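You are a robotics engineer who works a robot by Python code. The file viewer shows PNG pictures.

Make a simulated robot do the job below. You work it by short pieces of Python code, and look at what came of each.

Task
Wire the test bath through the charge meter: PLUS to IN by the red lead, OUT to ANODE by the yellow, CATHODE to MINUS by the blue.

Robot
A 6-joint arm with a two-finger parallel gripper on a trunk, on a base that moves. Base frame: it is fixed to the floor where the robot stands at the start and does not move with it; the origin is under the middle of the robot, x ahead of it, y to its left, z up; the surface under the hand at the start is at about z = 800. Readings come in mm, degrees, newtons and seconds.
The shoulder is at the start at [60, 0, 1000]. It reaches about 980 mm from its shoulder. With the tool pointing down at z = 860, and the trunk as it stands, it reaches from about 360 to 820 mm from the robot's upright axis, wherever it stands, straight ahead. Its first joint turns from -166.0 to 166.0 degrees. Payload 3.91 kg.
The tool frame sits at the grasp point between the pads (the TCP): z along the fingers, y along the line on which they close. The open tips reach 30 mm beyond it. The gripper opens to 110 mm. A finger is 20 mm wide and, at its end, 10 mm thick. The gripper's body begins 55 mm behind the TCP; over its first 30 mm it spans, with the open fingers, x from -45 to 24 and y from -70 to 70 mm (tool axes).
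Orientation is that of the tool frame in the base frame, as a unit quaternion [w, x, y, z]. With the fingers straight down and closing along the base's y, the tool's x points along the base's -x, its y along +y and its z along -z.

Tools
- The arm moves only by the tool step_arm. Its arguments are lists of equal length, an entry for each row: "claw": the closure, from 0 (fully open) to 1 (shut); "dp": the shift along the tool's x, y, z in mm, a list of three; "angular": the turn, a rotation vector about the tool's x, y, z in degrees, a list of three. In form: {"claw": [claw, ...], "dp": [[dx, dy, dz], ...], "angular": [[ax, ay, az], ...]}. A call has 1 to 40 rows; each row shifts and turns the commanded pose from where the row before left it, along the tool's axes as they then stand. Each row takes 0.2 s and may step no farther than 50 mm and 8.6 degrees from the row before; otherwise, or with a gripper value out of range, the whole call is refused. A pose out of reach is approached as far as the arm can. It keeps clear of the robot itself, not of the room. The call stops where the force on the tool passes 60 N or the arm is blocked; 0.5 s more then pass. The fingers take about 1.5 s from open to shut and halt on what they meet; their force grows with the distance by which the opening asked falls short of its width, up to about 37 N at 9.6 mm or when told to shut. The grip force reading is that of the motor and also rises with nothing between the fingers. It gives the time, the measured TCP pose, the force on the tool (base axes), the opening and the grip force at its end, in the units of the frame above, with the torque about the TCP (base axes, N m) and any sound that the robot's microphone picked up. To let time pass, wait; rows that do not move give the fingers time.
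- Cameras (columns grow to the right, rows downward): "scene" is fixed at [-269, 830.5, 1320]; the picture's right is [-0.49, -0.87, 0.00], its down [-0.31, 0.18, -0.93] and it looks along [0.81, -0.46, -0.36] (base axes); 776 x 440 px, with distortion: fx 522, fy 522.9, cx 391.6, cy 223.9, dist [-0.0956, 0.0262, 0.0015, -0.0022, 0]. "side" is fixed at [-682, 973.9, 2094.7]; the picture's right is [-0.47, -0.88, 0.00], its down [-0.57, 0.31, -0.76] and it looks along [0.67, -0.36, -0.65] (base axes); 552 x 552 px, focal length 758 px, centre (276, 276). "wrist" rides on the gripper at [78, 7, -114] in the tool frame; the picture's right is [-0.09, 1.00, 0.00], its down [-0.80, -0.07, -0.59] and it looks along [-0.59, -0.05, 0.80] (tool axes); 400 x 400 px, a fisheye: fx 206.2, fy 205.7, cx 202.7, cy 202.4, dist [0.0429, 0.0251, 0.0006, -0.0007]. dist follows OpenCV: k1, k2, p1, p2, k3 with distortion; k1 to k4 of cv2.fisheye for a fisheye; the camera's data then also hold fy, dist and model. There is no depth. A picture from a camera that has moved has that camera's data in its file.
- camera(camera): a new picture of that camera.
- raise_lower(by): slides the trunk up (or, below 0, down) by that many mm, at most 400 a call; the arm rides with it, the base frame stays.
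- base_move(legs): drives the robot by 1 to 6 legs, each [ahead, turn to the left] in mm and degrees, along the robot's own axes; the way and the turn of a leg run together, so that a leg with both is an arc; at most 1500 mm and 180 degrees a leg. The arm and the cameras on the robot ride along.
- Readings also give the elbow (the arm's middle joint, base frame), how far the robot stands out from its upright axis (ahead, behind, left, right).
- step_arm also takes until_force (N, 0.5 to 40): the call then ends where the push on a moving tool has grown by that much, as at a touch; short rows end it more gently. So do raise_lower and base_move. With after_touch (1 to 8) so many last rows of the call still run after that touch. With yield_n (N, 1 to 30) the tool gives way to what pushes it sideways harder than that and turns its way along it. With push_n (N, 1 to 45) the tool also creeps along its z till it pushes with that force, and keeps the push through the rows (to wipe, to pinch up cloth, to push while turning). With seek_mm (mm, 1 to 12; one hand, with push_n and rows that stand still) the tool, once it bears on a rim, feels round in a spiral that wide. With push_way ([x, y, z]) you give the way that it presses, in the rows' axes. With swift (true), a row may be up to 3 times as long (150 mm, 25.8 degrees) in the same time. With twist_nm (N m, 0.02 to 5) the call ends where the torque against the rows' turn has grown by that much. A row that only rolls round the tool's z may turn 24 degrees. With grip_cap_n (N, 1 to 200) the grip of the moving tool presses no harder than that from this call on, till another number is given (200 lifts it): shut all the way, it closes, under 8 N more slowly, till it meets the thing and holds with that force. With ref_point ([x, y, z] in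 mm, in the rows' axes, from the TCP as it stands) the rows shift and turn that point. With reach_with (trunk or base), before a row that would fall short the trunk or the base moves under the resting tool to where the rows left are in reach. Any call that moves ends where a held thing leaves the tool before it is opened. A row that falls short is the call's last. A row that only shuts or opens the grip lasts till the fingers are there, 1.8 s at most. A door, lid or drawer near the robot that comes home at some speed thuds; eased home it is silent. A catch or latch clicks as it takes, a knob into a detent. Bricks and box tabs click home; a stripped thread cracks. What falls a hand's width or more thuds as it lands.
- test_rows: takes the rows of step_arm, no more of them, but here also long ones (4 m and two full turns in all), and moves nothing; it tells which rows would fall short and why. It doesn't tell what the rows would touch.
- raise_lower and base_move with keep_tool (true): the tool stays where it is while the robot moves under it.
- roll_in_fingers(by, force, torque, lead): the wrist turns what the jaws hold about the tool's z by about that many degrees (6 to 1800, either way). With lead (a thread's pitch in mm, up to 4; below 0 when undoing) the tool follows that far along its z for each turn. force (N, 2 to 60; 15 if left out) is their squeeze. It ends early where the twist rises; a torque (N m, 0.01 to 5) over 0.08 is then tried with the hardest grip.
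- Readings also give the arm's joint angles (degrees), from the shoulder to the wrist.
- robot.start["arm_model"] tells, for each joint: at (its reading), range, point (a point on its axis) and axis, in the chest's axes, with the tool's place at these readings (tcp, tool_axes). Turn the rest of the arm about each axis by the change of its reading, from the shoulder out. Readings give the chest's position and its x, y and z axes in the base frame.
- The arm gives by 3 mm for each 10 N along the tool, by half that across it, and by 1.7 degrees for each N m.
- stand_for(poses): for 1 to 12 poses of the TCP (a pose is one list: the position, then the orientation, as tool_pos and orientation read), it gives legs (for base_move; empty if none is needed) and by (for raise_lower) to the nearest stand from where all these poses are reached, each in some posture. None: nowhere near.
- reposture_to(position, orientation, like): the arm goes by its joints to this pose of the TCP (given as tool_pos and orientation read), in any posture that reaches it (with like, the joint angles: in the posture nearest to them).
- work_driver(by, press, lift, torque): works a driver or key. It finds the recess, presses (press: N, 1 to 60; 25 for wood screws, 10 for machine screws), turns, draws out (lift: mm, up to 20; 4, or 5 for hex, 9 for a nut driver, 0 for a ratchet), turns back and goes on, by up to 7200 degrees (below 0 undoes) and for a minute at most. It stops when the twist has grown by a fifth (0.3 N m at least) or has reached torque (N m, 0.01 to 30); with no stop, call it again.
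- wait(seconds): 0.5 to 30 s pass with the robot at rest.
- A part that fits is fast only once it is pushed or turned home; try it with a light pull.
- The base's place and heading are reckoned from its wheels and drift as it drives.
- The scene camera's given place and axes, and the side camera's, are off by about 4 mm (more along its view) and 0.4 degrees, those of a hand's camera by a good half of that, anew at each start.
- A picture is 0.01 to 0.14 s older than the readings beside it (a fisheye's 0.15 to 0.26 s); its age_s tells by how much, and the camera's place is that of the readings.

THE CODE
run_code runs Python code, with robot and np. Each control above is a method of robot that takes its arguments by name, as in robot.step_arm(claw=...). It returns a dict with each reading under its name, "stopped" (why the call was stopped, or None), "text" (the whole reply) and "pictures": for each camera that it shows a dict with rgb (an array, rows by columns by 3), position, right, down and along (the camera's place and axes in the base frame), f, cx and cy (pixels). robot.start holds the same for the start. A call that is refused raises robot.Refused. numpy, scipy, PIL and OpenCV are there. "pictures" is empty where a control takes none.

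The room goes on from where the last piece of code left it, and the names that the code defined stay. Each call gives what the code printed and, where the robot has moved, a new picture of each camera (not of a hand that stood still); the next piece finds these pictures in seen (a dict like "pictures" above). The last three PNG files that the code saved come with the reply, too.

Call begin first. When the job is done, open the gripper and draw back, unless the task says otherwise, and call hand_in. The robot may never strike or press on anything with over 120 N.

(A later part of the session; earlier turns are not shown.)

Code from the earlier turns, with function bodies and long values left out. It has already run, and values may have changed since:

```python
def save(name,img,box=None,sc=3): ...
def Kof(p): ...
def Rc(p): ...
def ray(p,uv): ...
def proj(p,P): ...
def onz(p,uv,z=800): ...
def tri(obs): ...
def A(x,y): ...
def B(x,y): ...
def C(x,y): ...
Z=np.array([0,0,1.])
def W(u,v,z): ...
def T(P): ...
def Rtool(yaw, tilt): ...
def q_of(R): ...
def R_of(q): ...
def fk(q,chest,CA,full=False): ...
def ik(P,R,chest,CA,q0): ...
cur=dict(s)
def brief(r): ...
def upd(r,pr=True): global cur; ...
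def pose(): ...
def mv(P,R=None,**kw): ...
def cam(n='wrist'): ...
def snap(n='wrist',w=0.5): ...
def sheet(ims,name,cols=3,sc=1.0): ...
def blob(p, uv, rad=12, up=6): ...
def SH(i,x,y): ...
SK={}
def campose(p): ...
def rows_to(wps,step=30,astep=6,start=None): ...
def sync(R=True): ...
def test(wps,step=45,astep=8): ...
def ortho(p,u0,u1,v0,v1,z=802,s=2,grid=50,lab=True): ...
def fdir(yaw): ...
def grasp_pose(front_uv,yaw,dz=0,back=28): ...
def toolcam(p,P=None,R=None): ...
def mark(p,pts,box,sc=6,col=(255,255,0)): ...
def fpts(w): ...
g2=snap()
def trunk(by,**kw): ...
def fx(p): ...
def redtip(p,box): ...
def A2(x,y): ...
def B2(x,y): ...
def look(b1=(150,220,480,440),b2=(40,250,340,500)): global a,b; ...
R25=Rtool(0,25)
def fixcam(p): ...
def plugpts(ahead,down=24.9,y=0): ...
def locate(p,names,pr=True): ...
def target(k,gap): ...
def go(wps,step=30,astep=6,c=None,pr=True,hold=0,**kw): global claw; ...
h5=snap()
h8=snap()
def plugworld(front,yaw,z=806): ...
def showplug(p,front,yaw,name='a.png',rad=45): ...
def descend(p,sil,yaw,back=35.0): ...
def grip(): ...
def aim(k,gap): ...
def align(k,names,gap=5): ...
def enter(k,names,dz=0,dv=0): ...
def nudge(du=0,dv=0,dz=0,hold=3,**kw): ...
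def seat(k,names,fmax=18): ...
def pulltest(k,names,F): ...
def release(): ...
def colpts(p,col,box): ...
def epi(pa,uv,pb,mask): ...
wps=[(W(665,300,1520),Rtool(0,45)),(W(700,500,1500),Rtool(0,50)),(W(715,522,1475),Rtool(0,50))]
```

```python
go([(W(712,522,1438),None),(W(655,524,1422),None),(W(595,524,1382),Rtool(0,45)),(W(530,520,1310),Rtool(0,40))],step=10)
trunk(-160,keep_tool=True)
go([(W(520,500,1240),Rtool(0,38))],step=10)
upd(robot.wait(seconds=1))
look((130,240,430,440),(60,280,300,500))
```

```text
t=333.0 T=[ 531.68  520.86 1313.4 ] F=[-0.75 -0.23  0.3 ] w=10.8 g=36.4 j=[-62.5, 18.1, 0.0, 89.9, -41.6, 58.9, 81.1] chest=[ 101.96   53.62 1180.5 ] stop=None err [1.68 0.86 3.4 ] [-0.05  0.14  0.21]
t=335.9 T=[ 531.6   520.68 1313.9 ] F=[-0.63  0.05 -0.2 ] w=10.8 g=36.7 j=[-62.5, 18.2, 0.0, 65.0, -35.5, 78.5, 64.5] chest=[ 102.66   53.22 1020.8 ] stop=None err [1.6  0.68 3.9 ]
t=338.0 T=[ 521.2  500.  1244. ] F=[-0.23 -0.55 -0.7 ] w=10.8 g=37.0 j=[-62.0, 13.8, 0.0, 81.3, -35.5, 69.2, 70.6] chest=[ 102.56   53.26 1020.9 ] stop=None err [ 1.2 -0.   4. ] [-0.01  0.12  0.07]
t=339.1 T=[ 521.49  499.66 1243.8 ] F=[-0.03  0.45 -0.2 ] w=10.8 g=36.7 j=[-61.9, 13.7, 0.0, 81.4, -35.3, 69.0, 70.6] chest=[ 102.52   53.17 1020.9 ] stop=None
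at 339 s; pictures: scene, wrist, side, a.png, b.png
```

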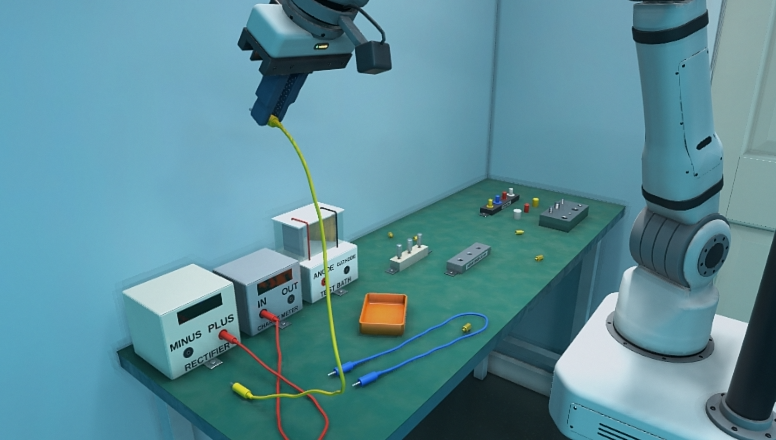

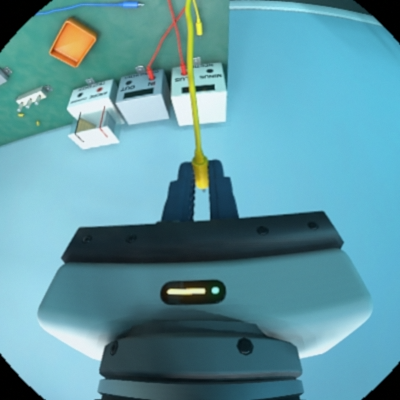

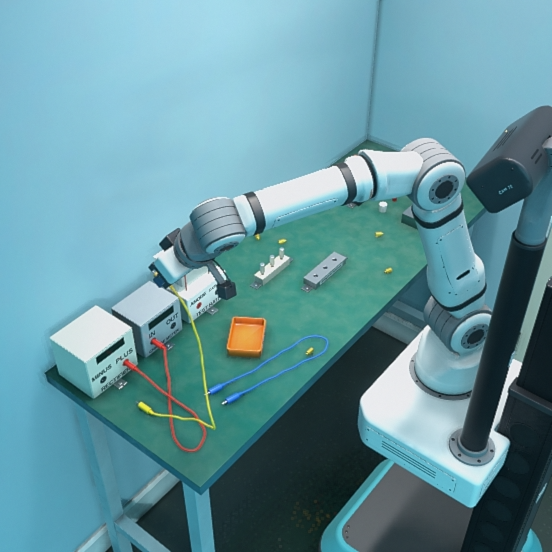

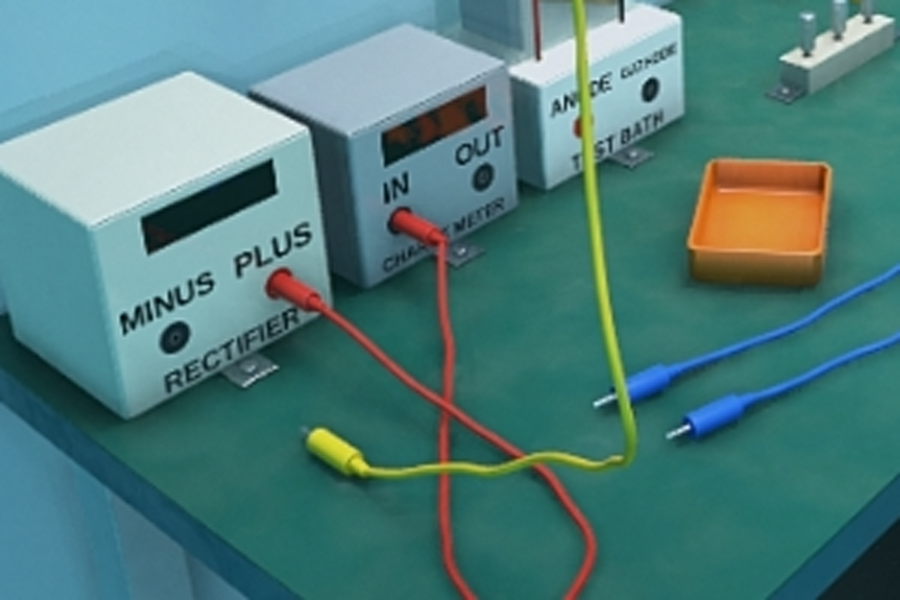

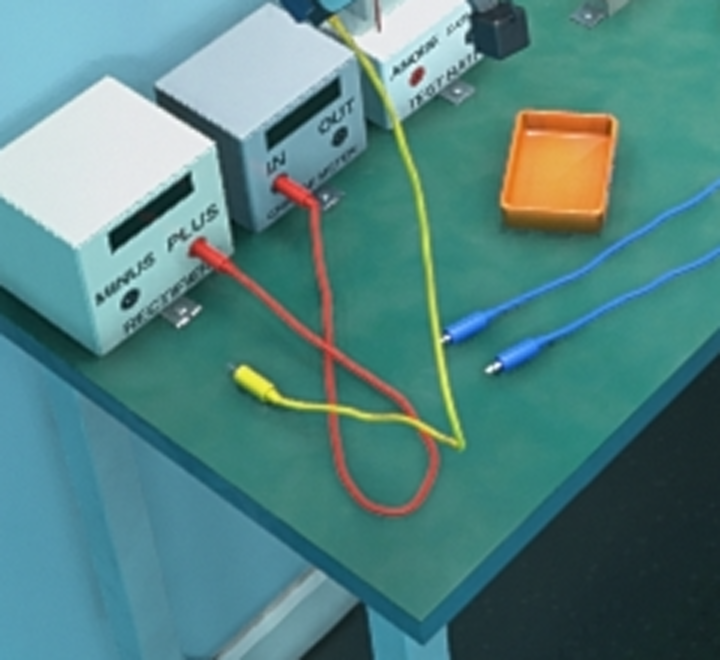

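```python
go([(W(550,510,1150),Rtool(-15,34))],step=10)
trunk(-150,keep_tool=True)
go([(W(610,480,1050),Rtool(-25,28)),(W(660,420,970),Rtool(-25,25))],step=10)
upd(robot.wait(seconds=1))
look((130,240,480,440),(60,280,340,510))
```

```text
t=341.9 T=[ 551.67  512.16 1153.6 ] F=[0.56 0.3  0.4 ] w=10.8 g=37.0 j=[-59.8, 23.2, 0.0, 80.4, -34.7, 70.5, 85.4] chest=[ 102.58   53.04 1020.9 ] stop=None err [1.67 2.16 3.6 ] [-0.09  0.32  0.  ]
t=344.7 T=[ 551.59  512.74 1153.8 ] F=[0.12 0.28 0.8 ] w=10.8 g=36.7 j=[-59.8, 25.2, 0.0, 54.0, -32.4, 90.9, 71.8] chest=[102.54  53.71 872.1 ] stop=None err [1.59 2.74 3.8 ]
t=350.2 T=[661.54 419.35 973.1 ] F=[-0.26  0.66  0.5 ] w=10.8 g=37.2 j=[-43.4, 26.7, 0.0, 77.3, -24.7, 68.4, 76.4] chest=[102.37  53.56 872.4 ] stop=None err [ 1.54 -0.65  3.1 ] [-0.19  0.41  0.04]
t=351.3 T=[661.71 419.5  972.7 ] F=[ 0.25  0.33 -0.1 ] w=10.8 g=37.1 j=[-43.4, 26.8, 0.0, 77.3, -24.7, 68.4, 76.4] chest=[102.46  53.52 872.4 ] stop=None
at 351 s; pictures: scene, wrist, side, a.png, b.png
```

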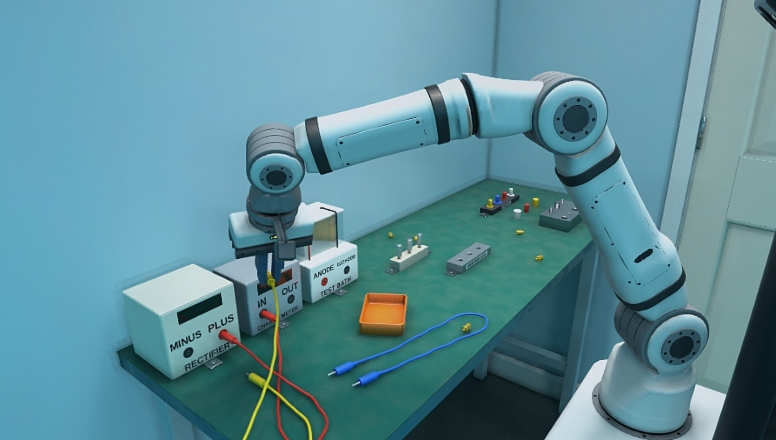

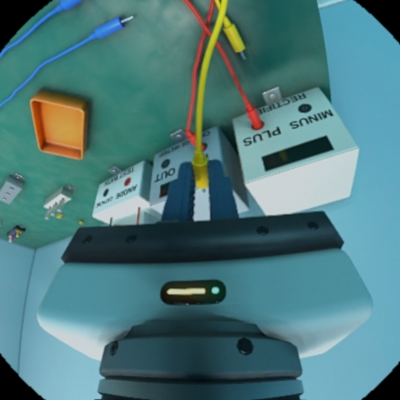

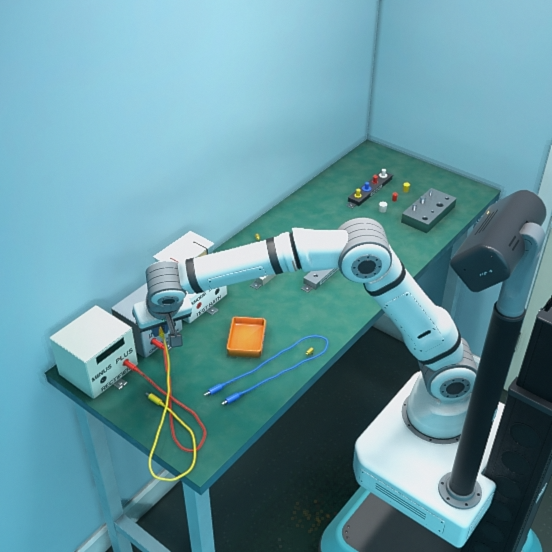

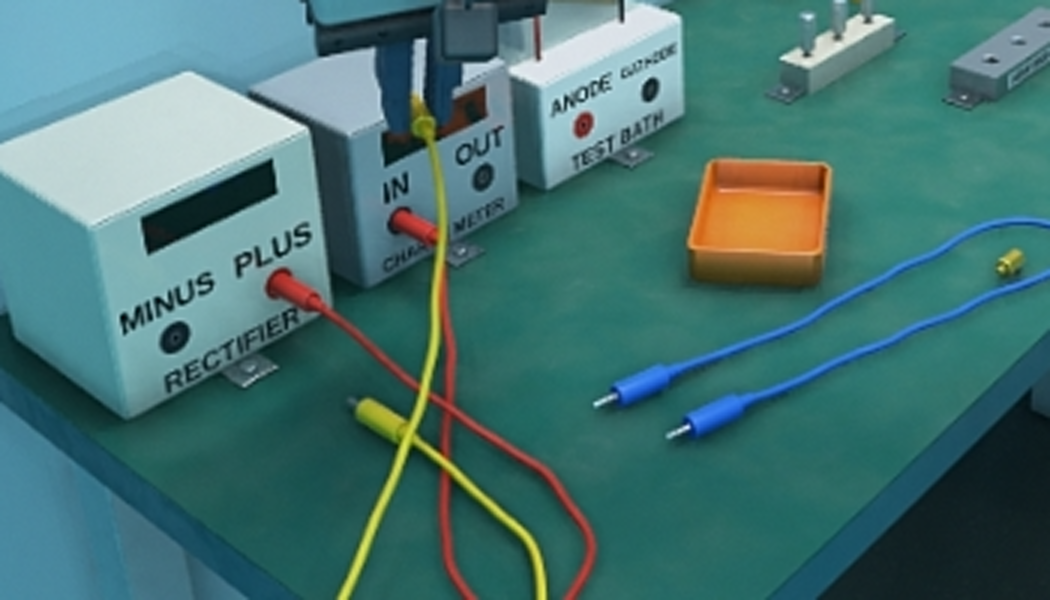

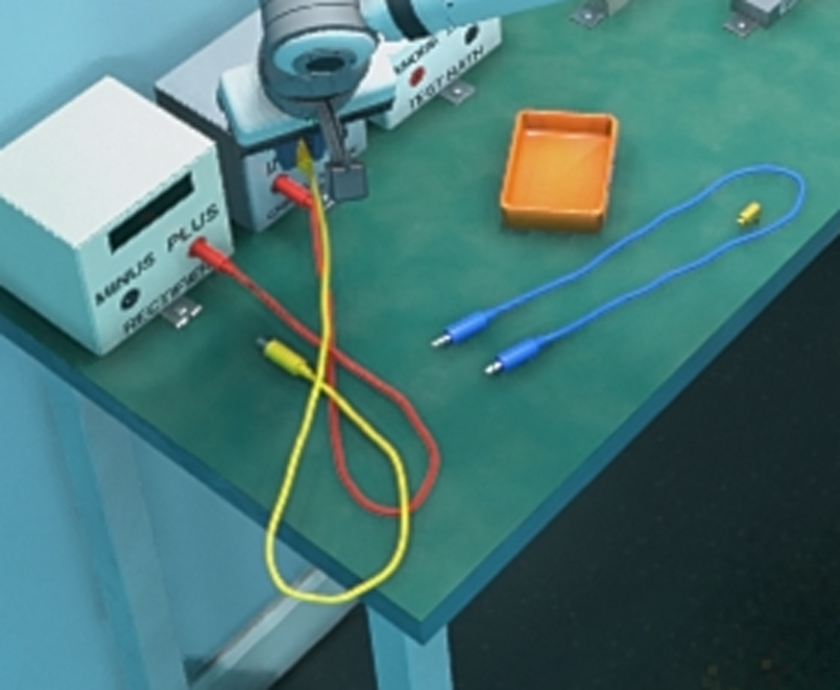

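```python
go([(W(675,345,915),Rtool(-15,25)),(W(685,312,880),R25),(aim('OUT',14),R25)],step=8)
N=['MINUS','ANODE','CATH']
h=snap()
look((130,240,480,440),(60,280,340,510)); save('c.png',h['rgb'],(0,0,400,240),4)
```

```text
t=356.0 T=[691.5 311.8 864.2] F=[ 0.1   1.26 -0.8 ] w=10.8 g=37.7 j=[-29.8, 22.3, 0.0, 102.0, -20.7, 35.9, 44.7] chest=[102.59  53.57 872.4 ] stop=None err [-0.73  1.16  2.64] [-0.11  0.36 -0.24]
at 356 s; pictures: scene, wrist, side, a.png, b.png, c.png
```

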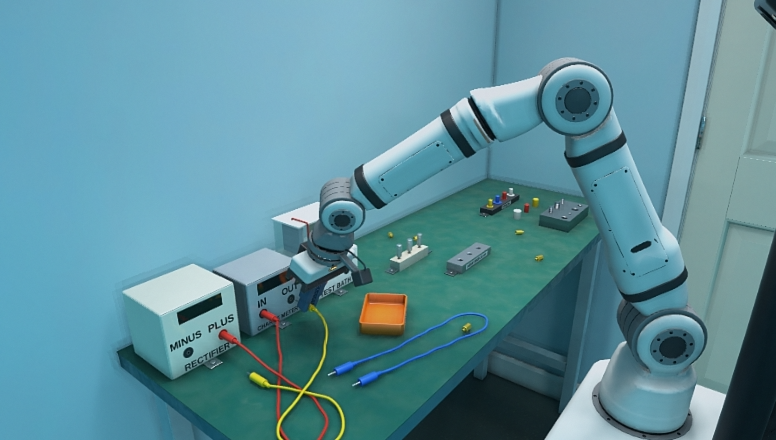

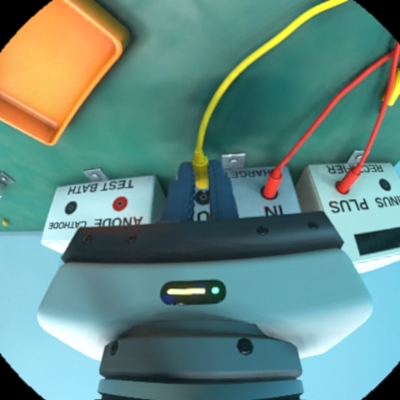

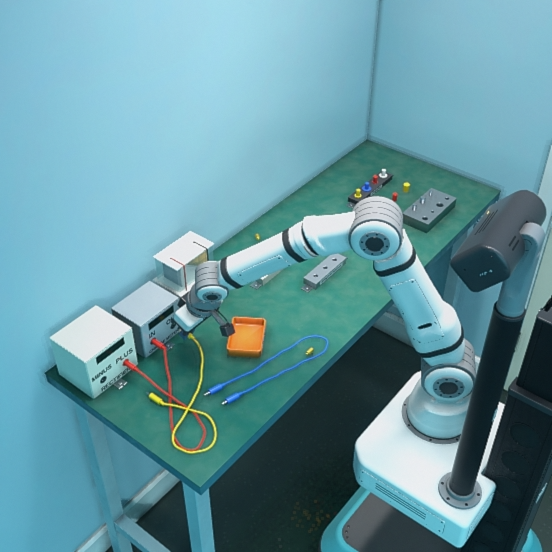

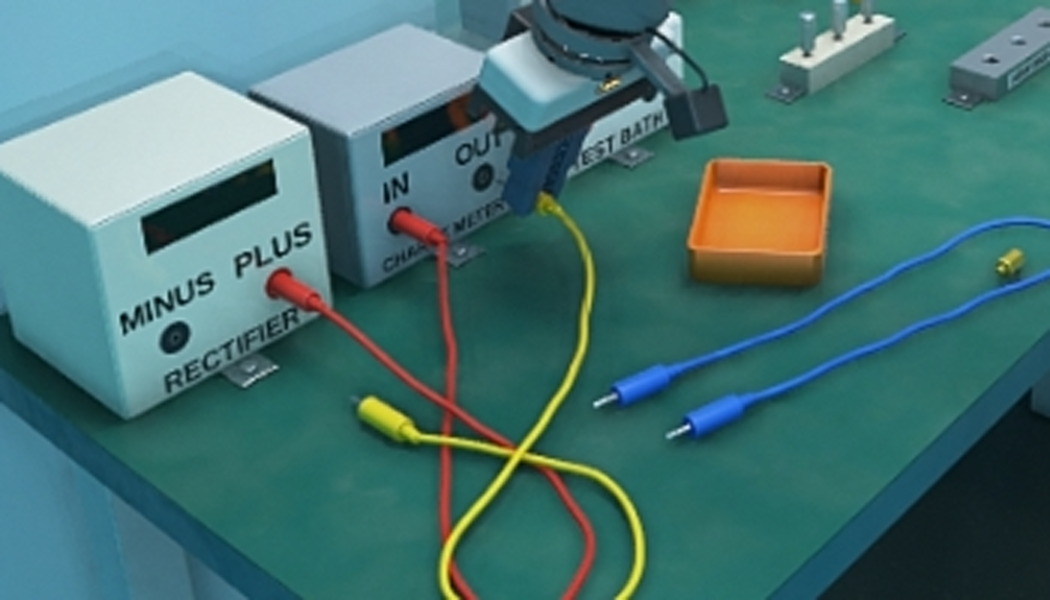

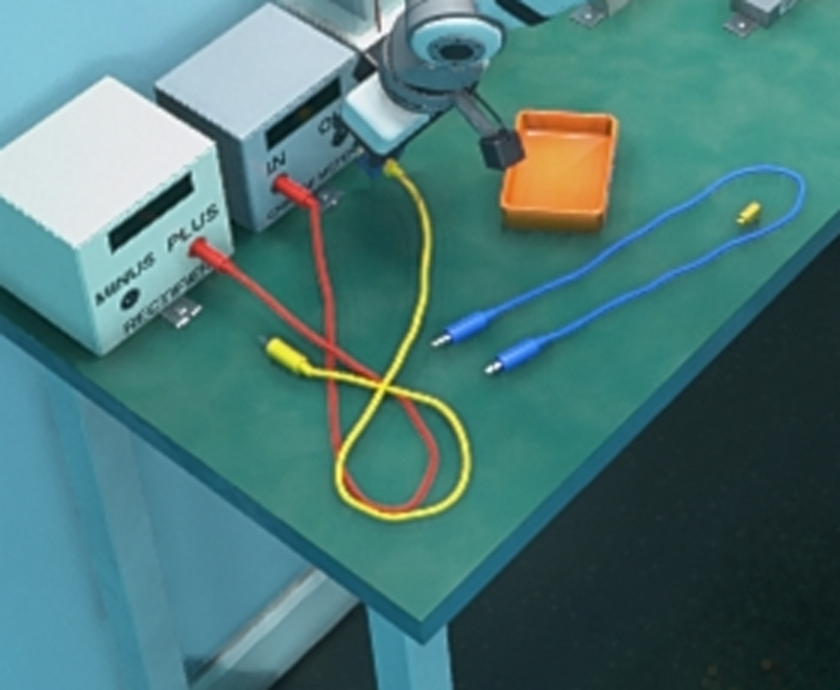

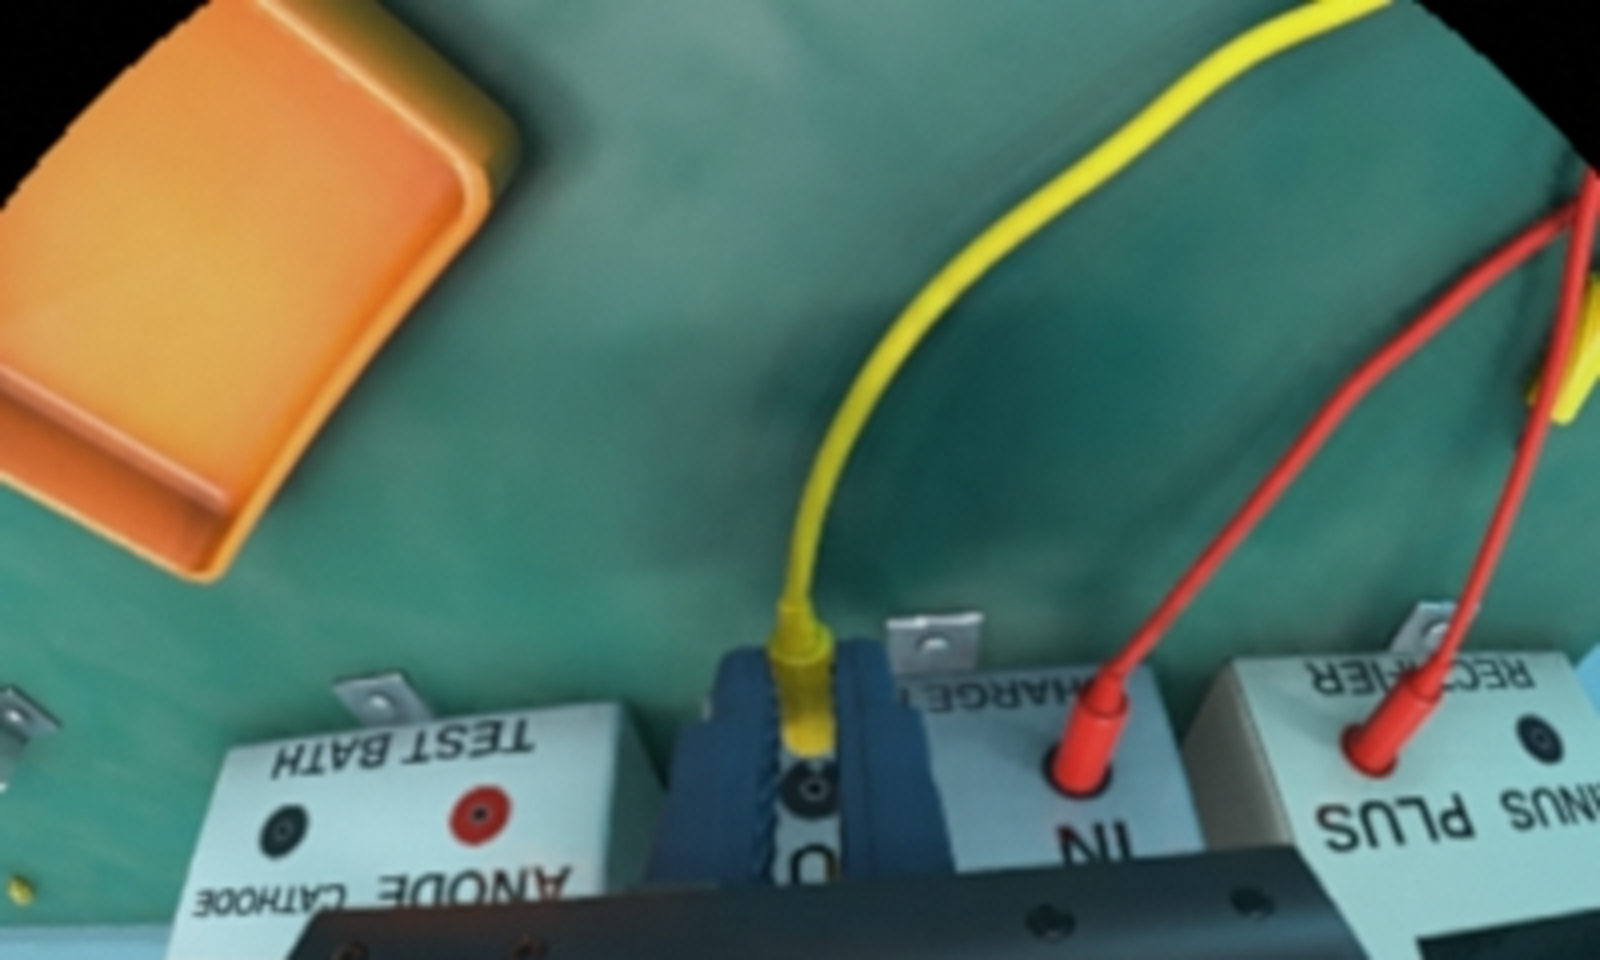

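```python
def aim(k,gap): return SK[k]+W(-44.6-gap,0.6,28.0)
h=align('OUT',N)
ha=h
h=enter('OUT',N)
sheet([g['rgb'][140:215,175:230] for g in(h5,ha,h)],'a.png',3,10)
```

```text
read [691.2 311.6 864.5] fused [692.15 311.32 864.9 ] vision [692.4  311.44 864.85] res [-0.03  0.4   0.1  -0.25 -0.07 -0.09] rot [-0.05  0.45 -0.21]
   to go [ 8.83 -1.11 -3.29]
   >> ['mean force: [-0.59, 0.6, 0.03]']
read [700.09 309.78 861.9 ] fused [700.22 309.74 861.4 ] vision [700.48 309.1  861.5 ] res [-0.12  0.33  0.03 -0.17 -0.13 -0.07] rot [-0.06  0.45 -0.2 ]
   to go [0.76 1.24 0.05]
   >> ['mean force: [0.0, -0.15, 0.16]']
read [700.04 310.67 860.6 ] fused [701.09 310.52 861.15] vision [701.24 310.58 861.15] res [-0.04  0.2   0.12 -0.16 -0.11  0.  ] rot [-0.1   0.42 -0.18]
   to go [-0.01 -0.24  0.4 ]
t=362.8 T=[711.61 310.54 861.8 ] F=[ 0.26 -0.66  0.7 ] w=10.8 g=37.5 j=[-28.7, 24.4, 0.0, 99.1, -19.9, 36.3, 42.9] chest=[102.46  53.52 872.4 ] stop=stopped in row 13: the force on the tool changed by as much as was asked; the commanded pose now lies on the row's line, as far along as the tool got err [-10.22  -0.23   3.48] [-0.08  0.36 -0.13]
   (synced)
t=363.3 T=[711.51 310.58 861.7 ] F=[0.45 0.03 0.1 ] w=10.8 g=36.7 j=[-28.7, 24.4, 0.0, 99.1, -19.9, 36.3, 42.9] chest=[102.46  53.52 872.4 ] stop=None [-0.01 -0.01 -0.04]
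read [711.51 310.58 861.7 ] fused [711.36 310.68 861.55] vision [710.95 310.53 862.1 ] res [ 0.11  0.47 -0.04 -0.26 -0.1  -0.11] rot [-0.07  0.36 -0.12]
depth past contact [4.72 0.2  0.54]
at 363 s; pictures: scene, wrist, side, a.png
```

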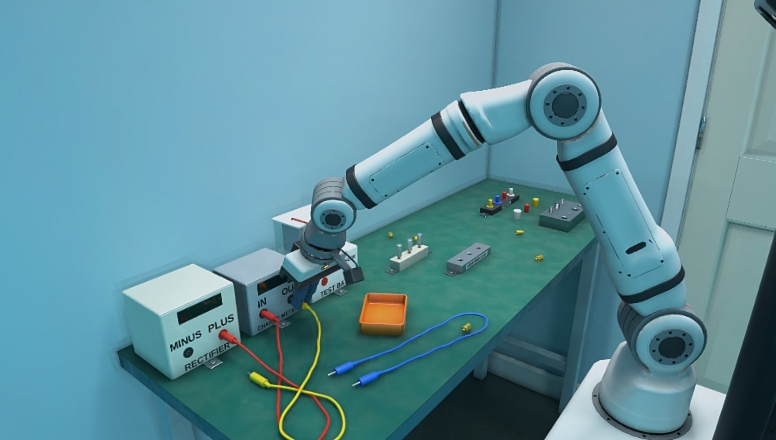

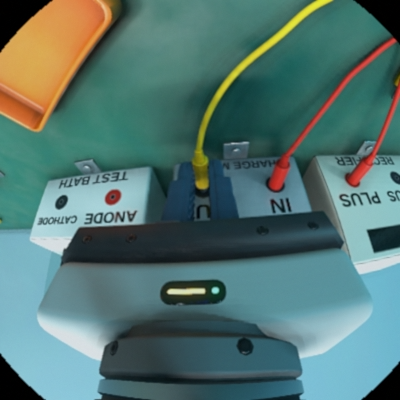

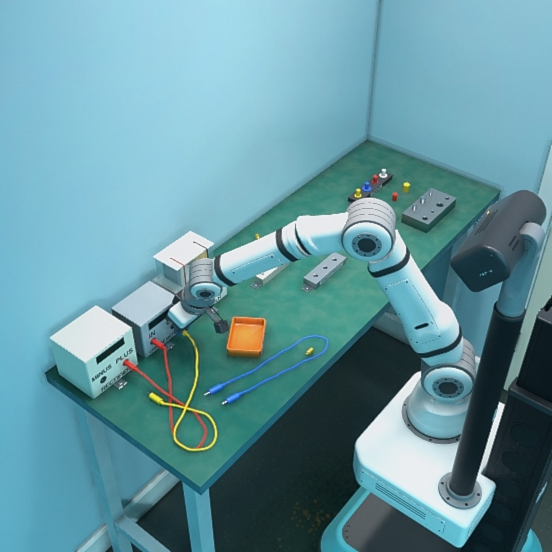

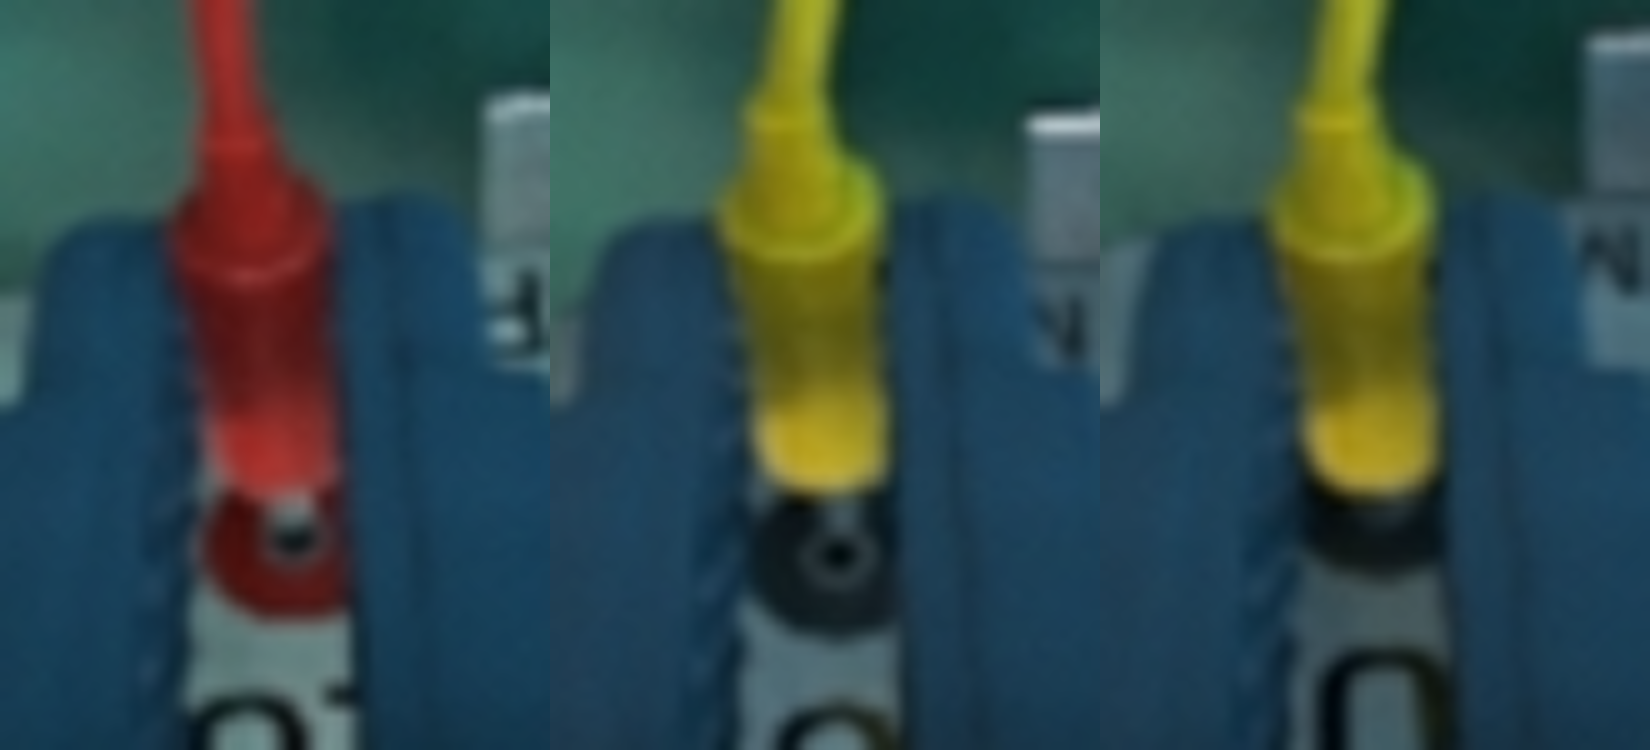

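```python
hs,F=seat('OUT',N)
sheet([g['rgb'][140:215,175:230] for g in(h8,h,hs)],'a.png',3,10)
```

```text
d=(1.5,0.0,0.0) T=[711.55 310.67 861.7 ] F=[-2.09 -0.91  2.32] w=10.8  
   d=(1.5,-0.1,0.2) T=[711.61 310.54 861.8 ] F=[-3.47  0.12  1.24] w=10.8  
   d=(1.5,0.0,0.1) T=[712.75 310.16 860.6 ] F=[-2.71 -0.91  1.46] w=10.8  
   d=(1.5,-0.1,0.1) T=[714.   310.29 861.9 ] F=[-5.37  0.7   2.17] w=10.8  
   d=(1.5,0.1,0.2) T=[714.74 311.27 861.2 ] F=[-8.21 -1.32  1.27] w=10.8  
   d=(1.5,-0.2,0.1) T=[715.36 311.45 861.3 ] F=[-10.03  -2.74   1.6 ] w=10.8  
   d=(1.5,-0.3,0.2) T=[715.55 309.84 862.2 ] F=[-11.71   1.71   1.25] w=10.8  
   d=(1.5,0.2,0.1) T=[719.92 309.4  861.8 ] F=[-9.87 -0.47  1.25] w=10.8 ['heard: snap'] 
   d=(1.5,-0.1,0.1) T=[719.67 309.83 862.4 ] F=[-9.35 -0.4  -0.23] w=10.8  
   d=(1.5,-0.0,-0.0) T=[720.12 309.86 862.6 ] F=[-11.98  -0.37  -0.05] w=10.8  
   d=(1.5,-0.0,-0.0) T=[720.43 310.6  862.5 ] F=[-15.47  -0.44   1.03] w=10.8  
   d=(1.5,-0.1,0.1) T=[720.6  310.74 862.8 ] F=[-20.56  -1.75   1.57] w=10.8  
miss MINUS [-3.82 -2.78]
read [720.6  310.74 862.8 ] fused [721.44 310.8  862.26] vision [721.13 310.38 862.64] res [ 0.05 -0.05 -0.17  0.1 ] rot [ 0.21  1.78 -0.13]
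depth past contact [14.9   0.05  1.08]
at 377 s; pictures: scene, wrist, side, a.png
```

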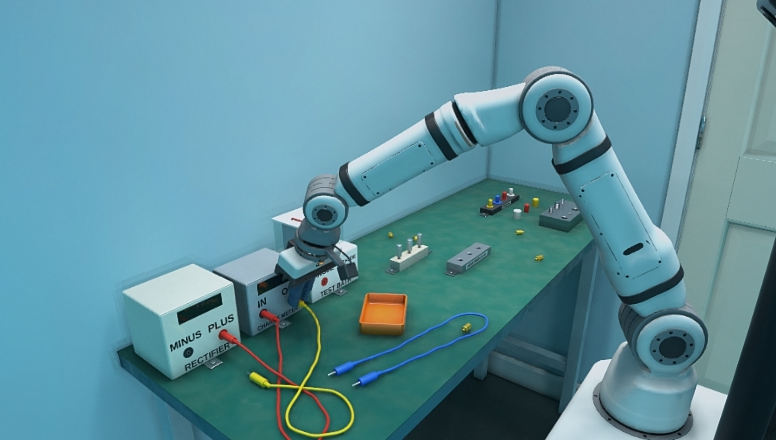

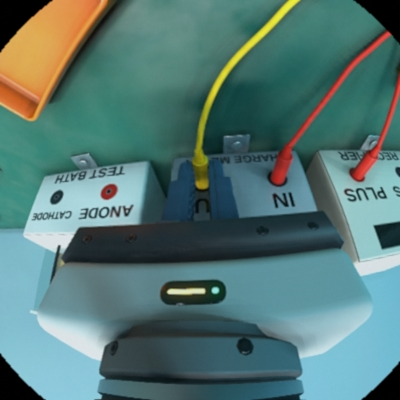

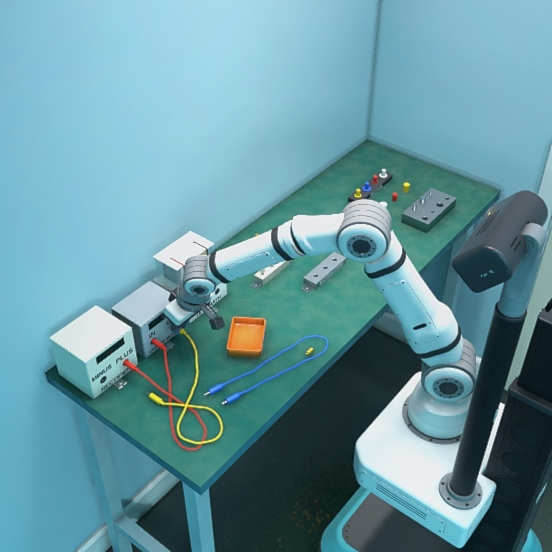

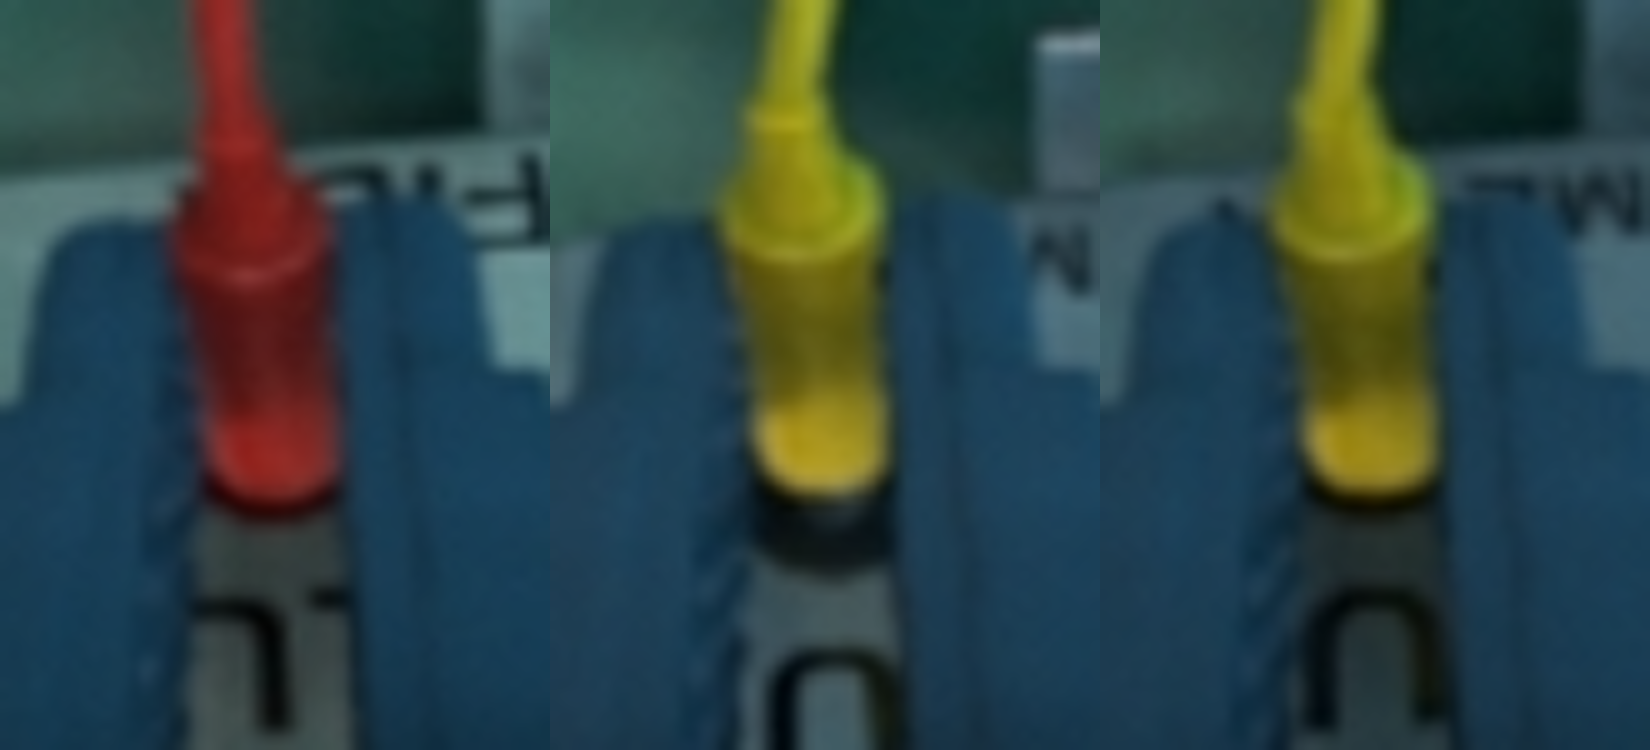

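```python
N2=['ANODE','CATH']
hp=pulltest('OUT',N2,F)
h9,h10=release()
sheet([g['rgb'][130:215,165:245] for g in (hp,h9,h10)],'c.png',3,7)
go([(W(630,480,940),Rtool(0,10))],step=30)
y3=snap()
save('a.png',ortho(fixcam(y3),480,760,330,600,z=806,s=3.5,grid=20),None,1)
```

```text
d=(-7.6,0.0,0.0) T=[720.08 310.53 862.4 ] F=[-3.13 -0.32  1.2 ] w=10.8  
   d=(-0.8,0.0,0.0) T=[719.98 310.57 862.3 ] F=[ 0.37 -0.22  0.7 ] w=10.8  
   d=(-0.8,0.0,0.0) T=[719.91 310.38 862.2 ] F=[1.87 1.48 1.05] w=10.8  
   d=(-0.8,0.0,0.0) T=[719.85 310.52 862.2 ] F=[3.95 0.18 1.01] w=10.8  
read [719.85 310.52 862.2 ] fused [719.74 310.55 862.57] vision [719.73 310.6  862.5 ] res [ 0.01 -0.06  0.    0.06] rot [-0.06  0.3  -0.17]
under pull: depth [13.49  0.26  0.94]
   d=(6.5,0.0,0.0) T=[720.3  310.54 862.7 ] F=[-12.23  -0.38   1.35] w=10.8  
   d=(-4.8,0.0,0.0) T=[719.98 310.57 862.4 ] F=[-0.24 -0.15  0.51] w=10.8  
   >> ['mean force: [0.15, -0.09, 0.18]']
t=388.9 T=[694.04 310.61 907.3 ] F=[-0.17 -0.15  0.1 ] w=28.8 g=0.1 j=[-29.5, 19.9, 0.0, 98.6, -18.1, 41.4, 41.3] chest=[102.67  53.   872.5 ] stop=None err [-1.77  0.23  0.1 ] [-0.25 -1.25 -0.13]
t=391.2 T=[628.04 478.87 938.4 ] F=[-0.23  0.75 -0.3 ] w=28.8 g=0.1 j=[-44.8, 30.1, 0.0, 75.0, -8.9, 66.8, 48.2] chest=[102.63  52.9  872.5 ] stop=None err [-1.96 -1.13 -1.6 ] [-0.06 -1.73  0.16]
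at 392 s; pictures: scene, wrist, side, c.png, a.png
```

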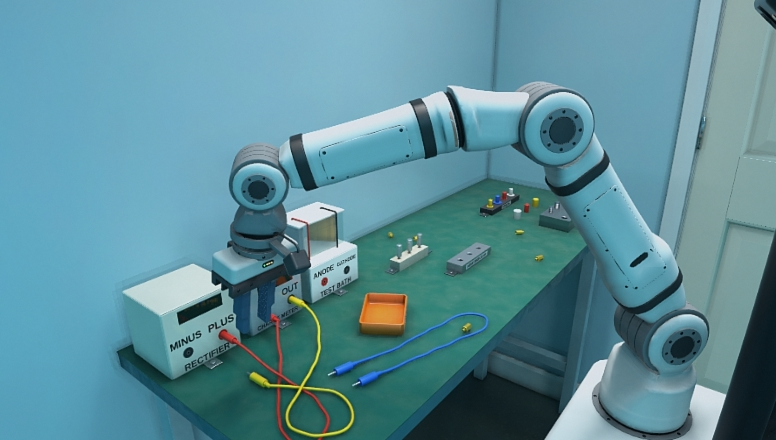

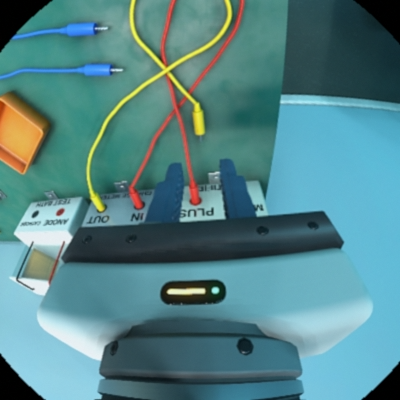

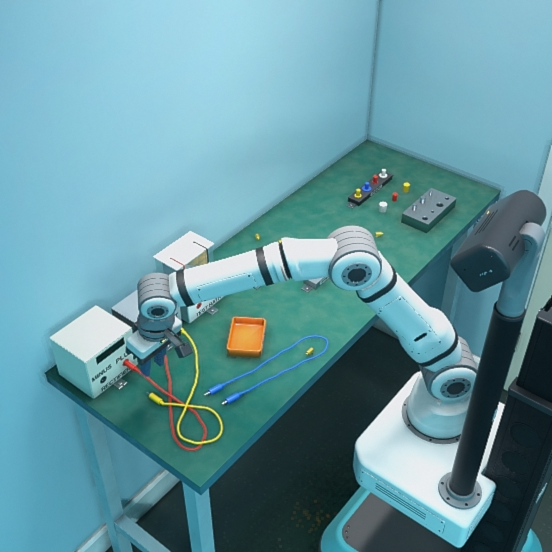

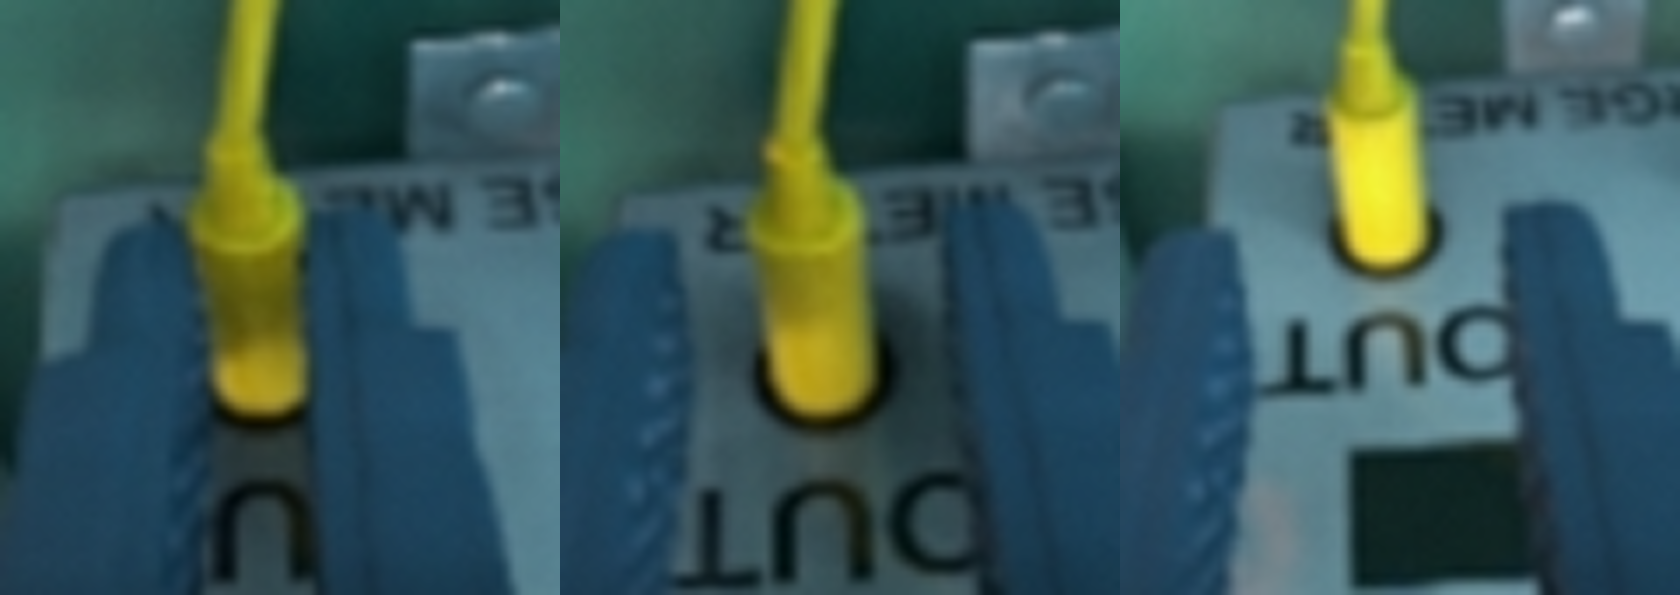

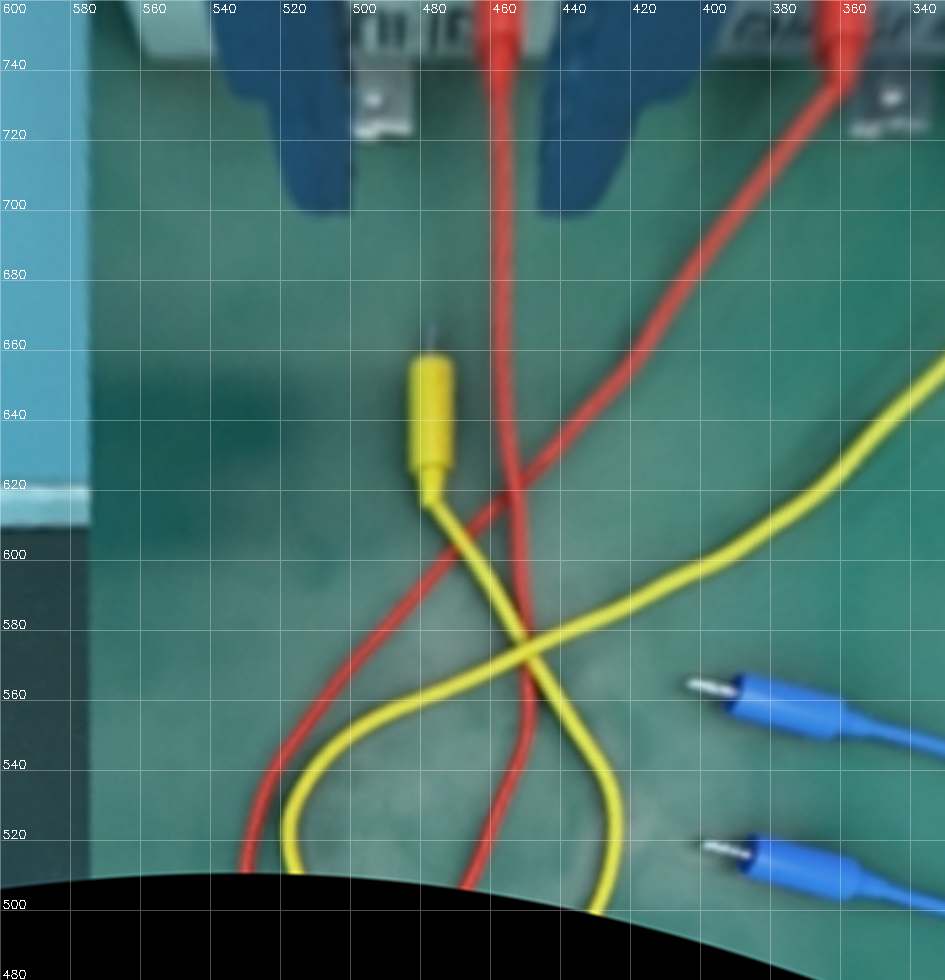

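```python
sync(True)
P,R=grasp_pose((656.5,477.5),0,35,back=28.5)
go([(P+Z*20,R),(P,R)],c=0.835,step=15,hold=2)
y4=snap(); showplug(y4,(656.5,477.5),0); print(brief(cur))
```

```text
t=393.5 T=[626.82 478.31 866.2 ] F=[-0.34  0.47  0.1 ] w=18.5 g=0.0 j=[-47.8, 29.5, 0.0, 90.1, -25.5, 46.5, 63.5] chest=[102.63  52.9  872.5 ] stop=None err [-1.18  0.81 -0.9 ] [ 0.14  0.4  -0.18]
   >> ['mean force: [0.04, 0.28, -0.05]']
t=394.0 T=[626.82 478.31 866.2 ] F=[-0.84 -0.19 -0.4 ] w=18.5 g=0.0 j=[-47.8, 29.5, 0.0, 90.1, -25.5, 46.5, 63.5] chest=[102.63  52.9  872.5 ] stop=None
at 394 s; pictures: scene, wrist, side, a.png
```

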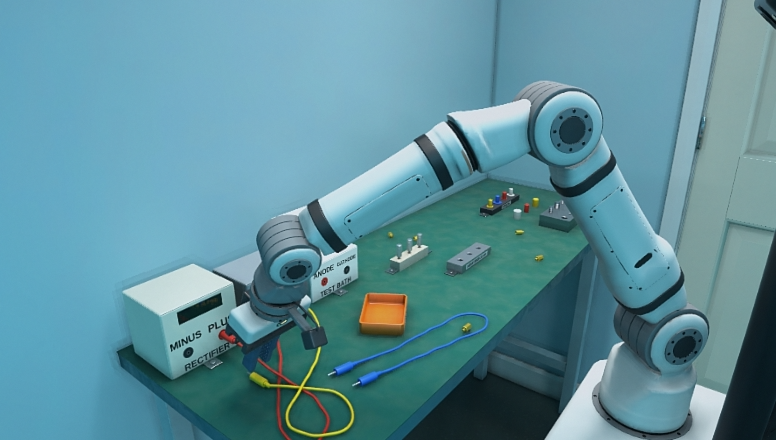

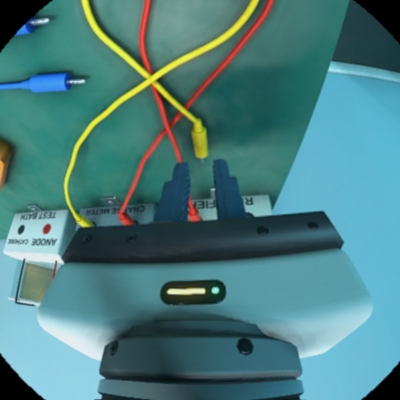

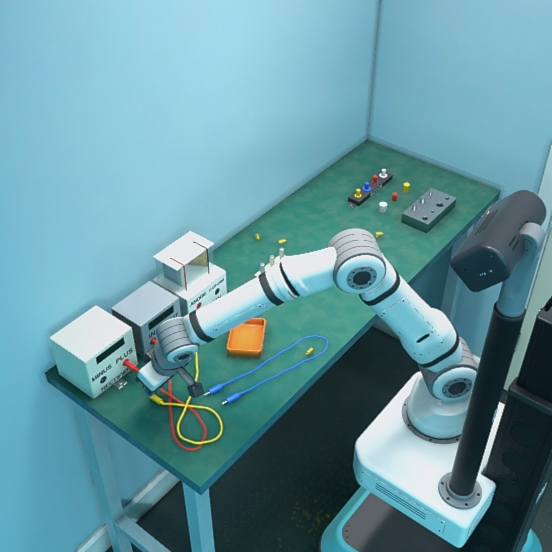

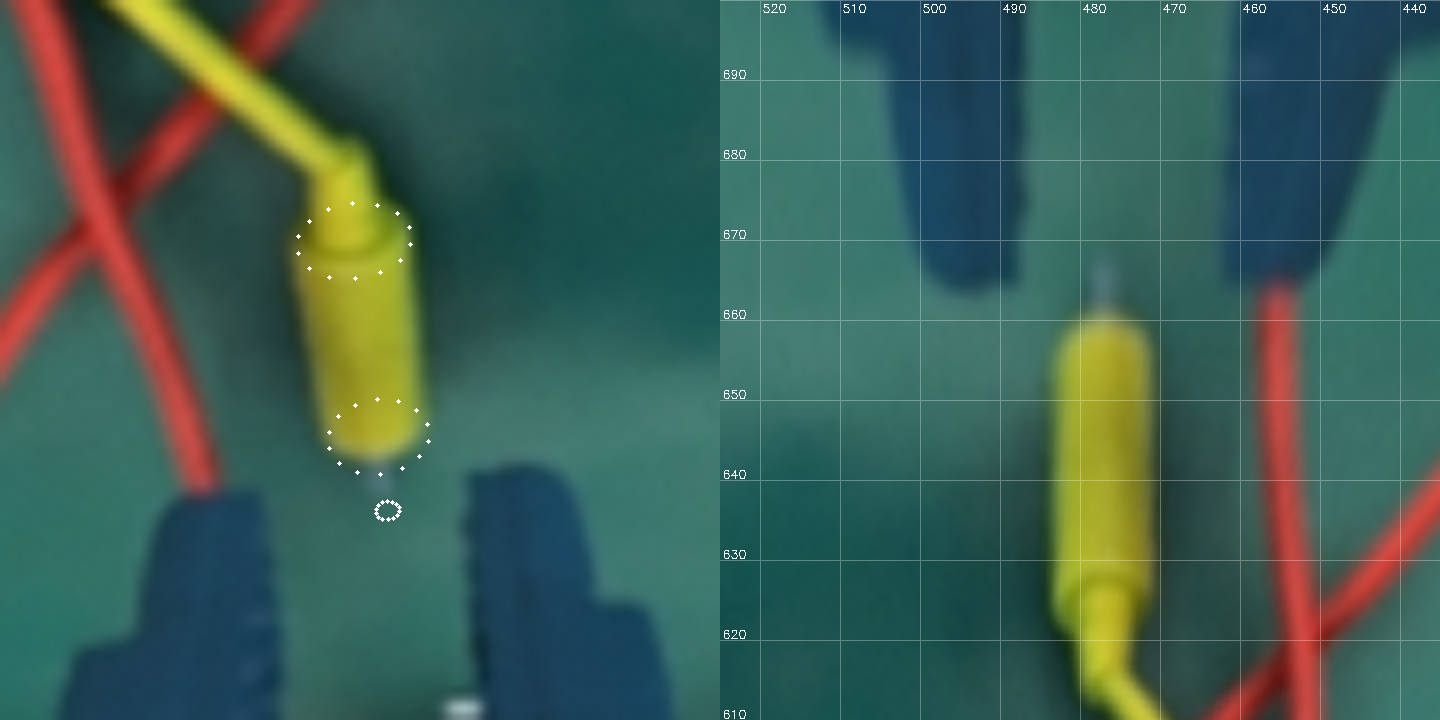

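```python
g10=descend(y4,(661,478.2),0)
sheet([g['rgb'][120:230,160:250] for g in(g2,g10)],'a.png',2,7)
```

```text
t=395.2 T=[625.16 479.77 839.1 ] F=[-0.59  0.14  0.2 ] w=18.5 g=0.0 j=[-48.1, 31.1, 0.0, 92.0, -27.1, 43.4, 66.0] chest=[102.76  52.96 872.5 ] stop=None err [-0.84  1.57  1.1 ] [ 0.14  0.4  -0.18]
t=397.3 T=[624.63 479.56 831.8 ] F=[ 0.37 -0.16  0.9 ] w=18.5 g=0.0 j=[-48.1, 31.5, 0.0, 92.5, -27.5, 42.6, 66.6] chest=[102.63  52.9  872.5 ] stop=stopped in row 8: the force on the tool changed by as much as was asked; the commanded pose now lies on the row's line, as far along as the tool got err [-1.37  1.36  4.8 ] [ 0.14  0.4  -0.18]
   (synced)
t=397.8 T=[624.63 479.56 831.8 ] F=[-0.57  1.22  0.5 ] w=18.5 g=0.1 j=[-48.1, 31.5, 0.0, 92.4, -27.5, 42.6, 66.6] chest=[102.63  52.9  872.5 ] stop=None
at 398 s; pictures: scene, wrist, side, a.png
```

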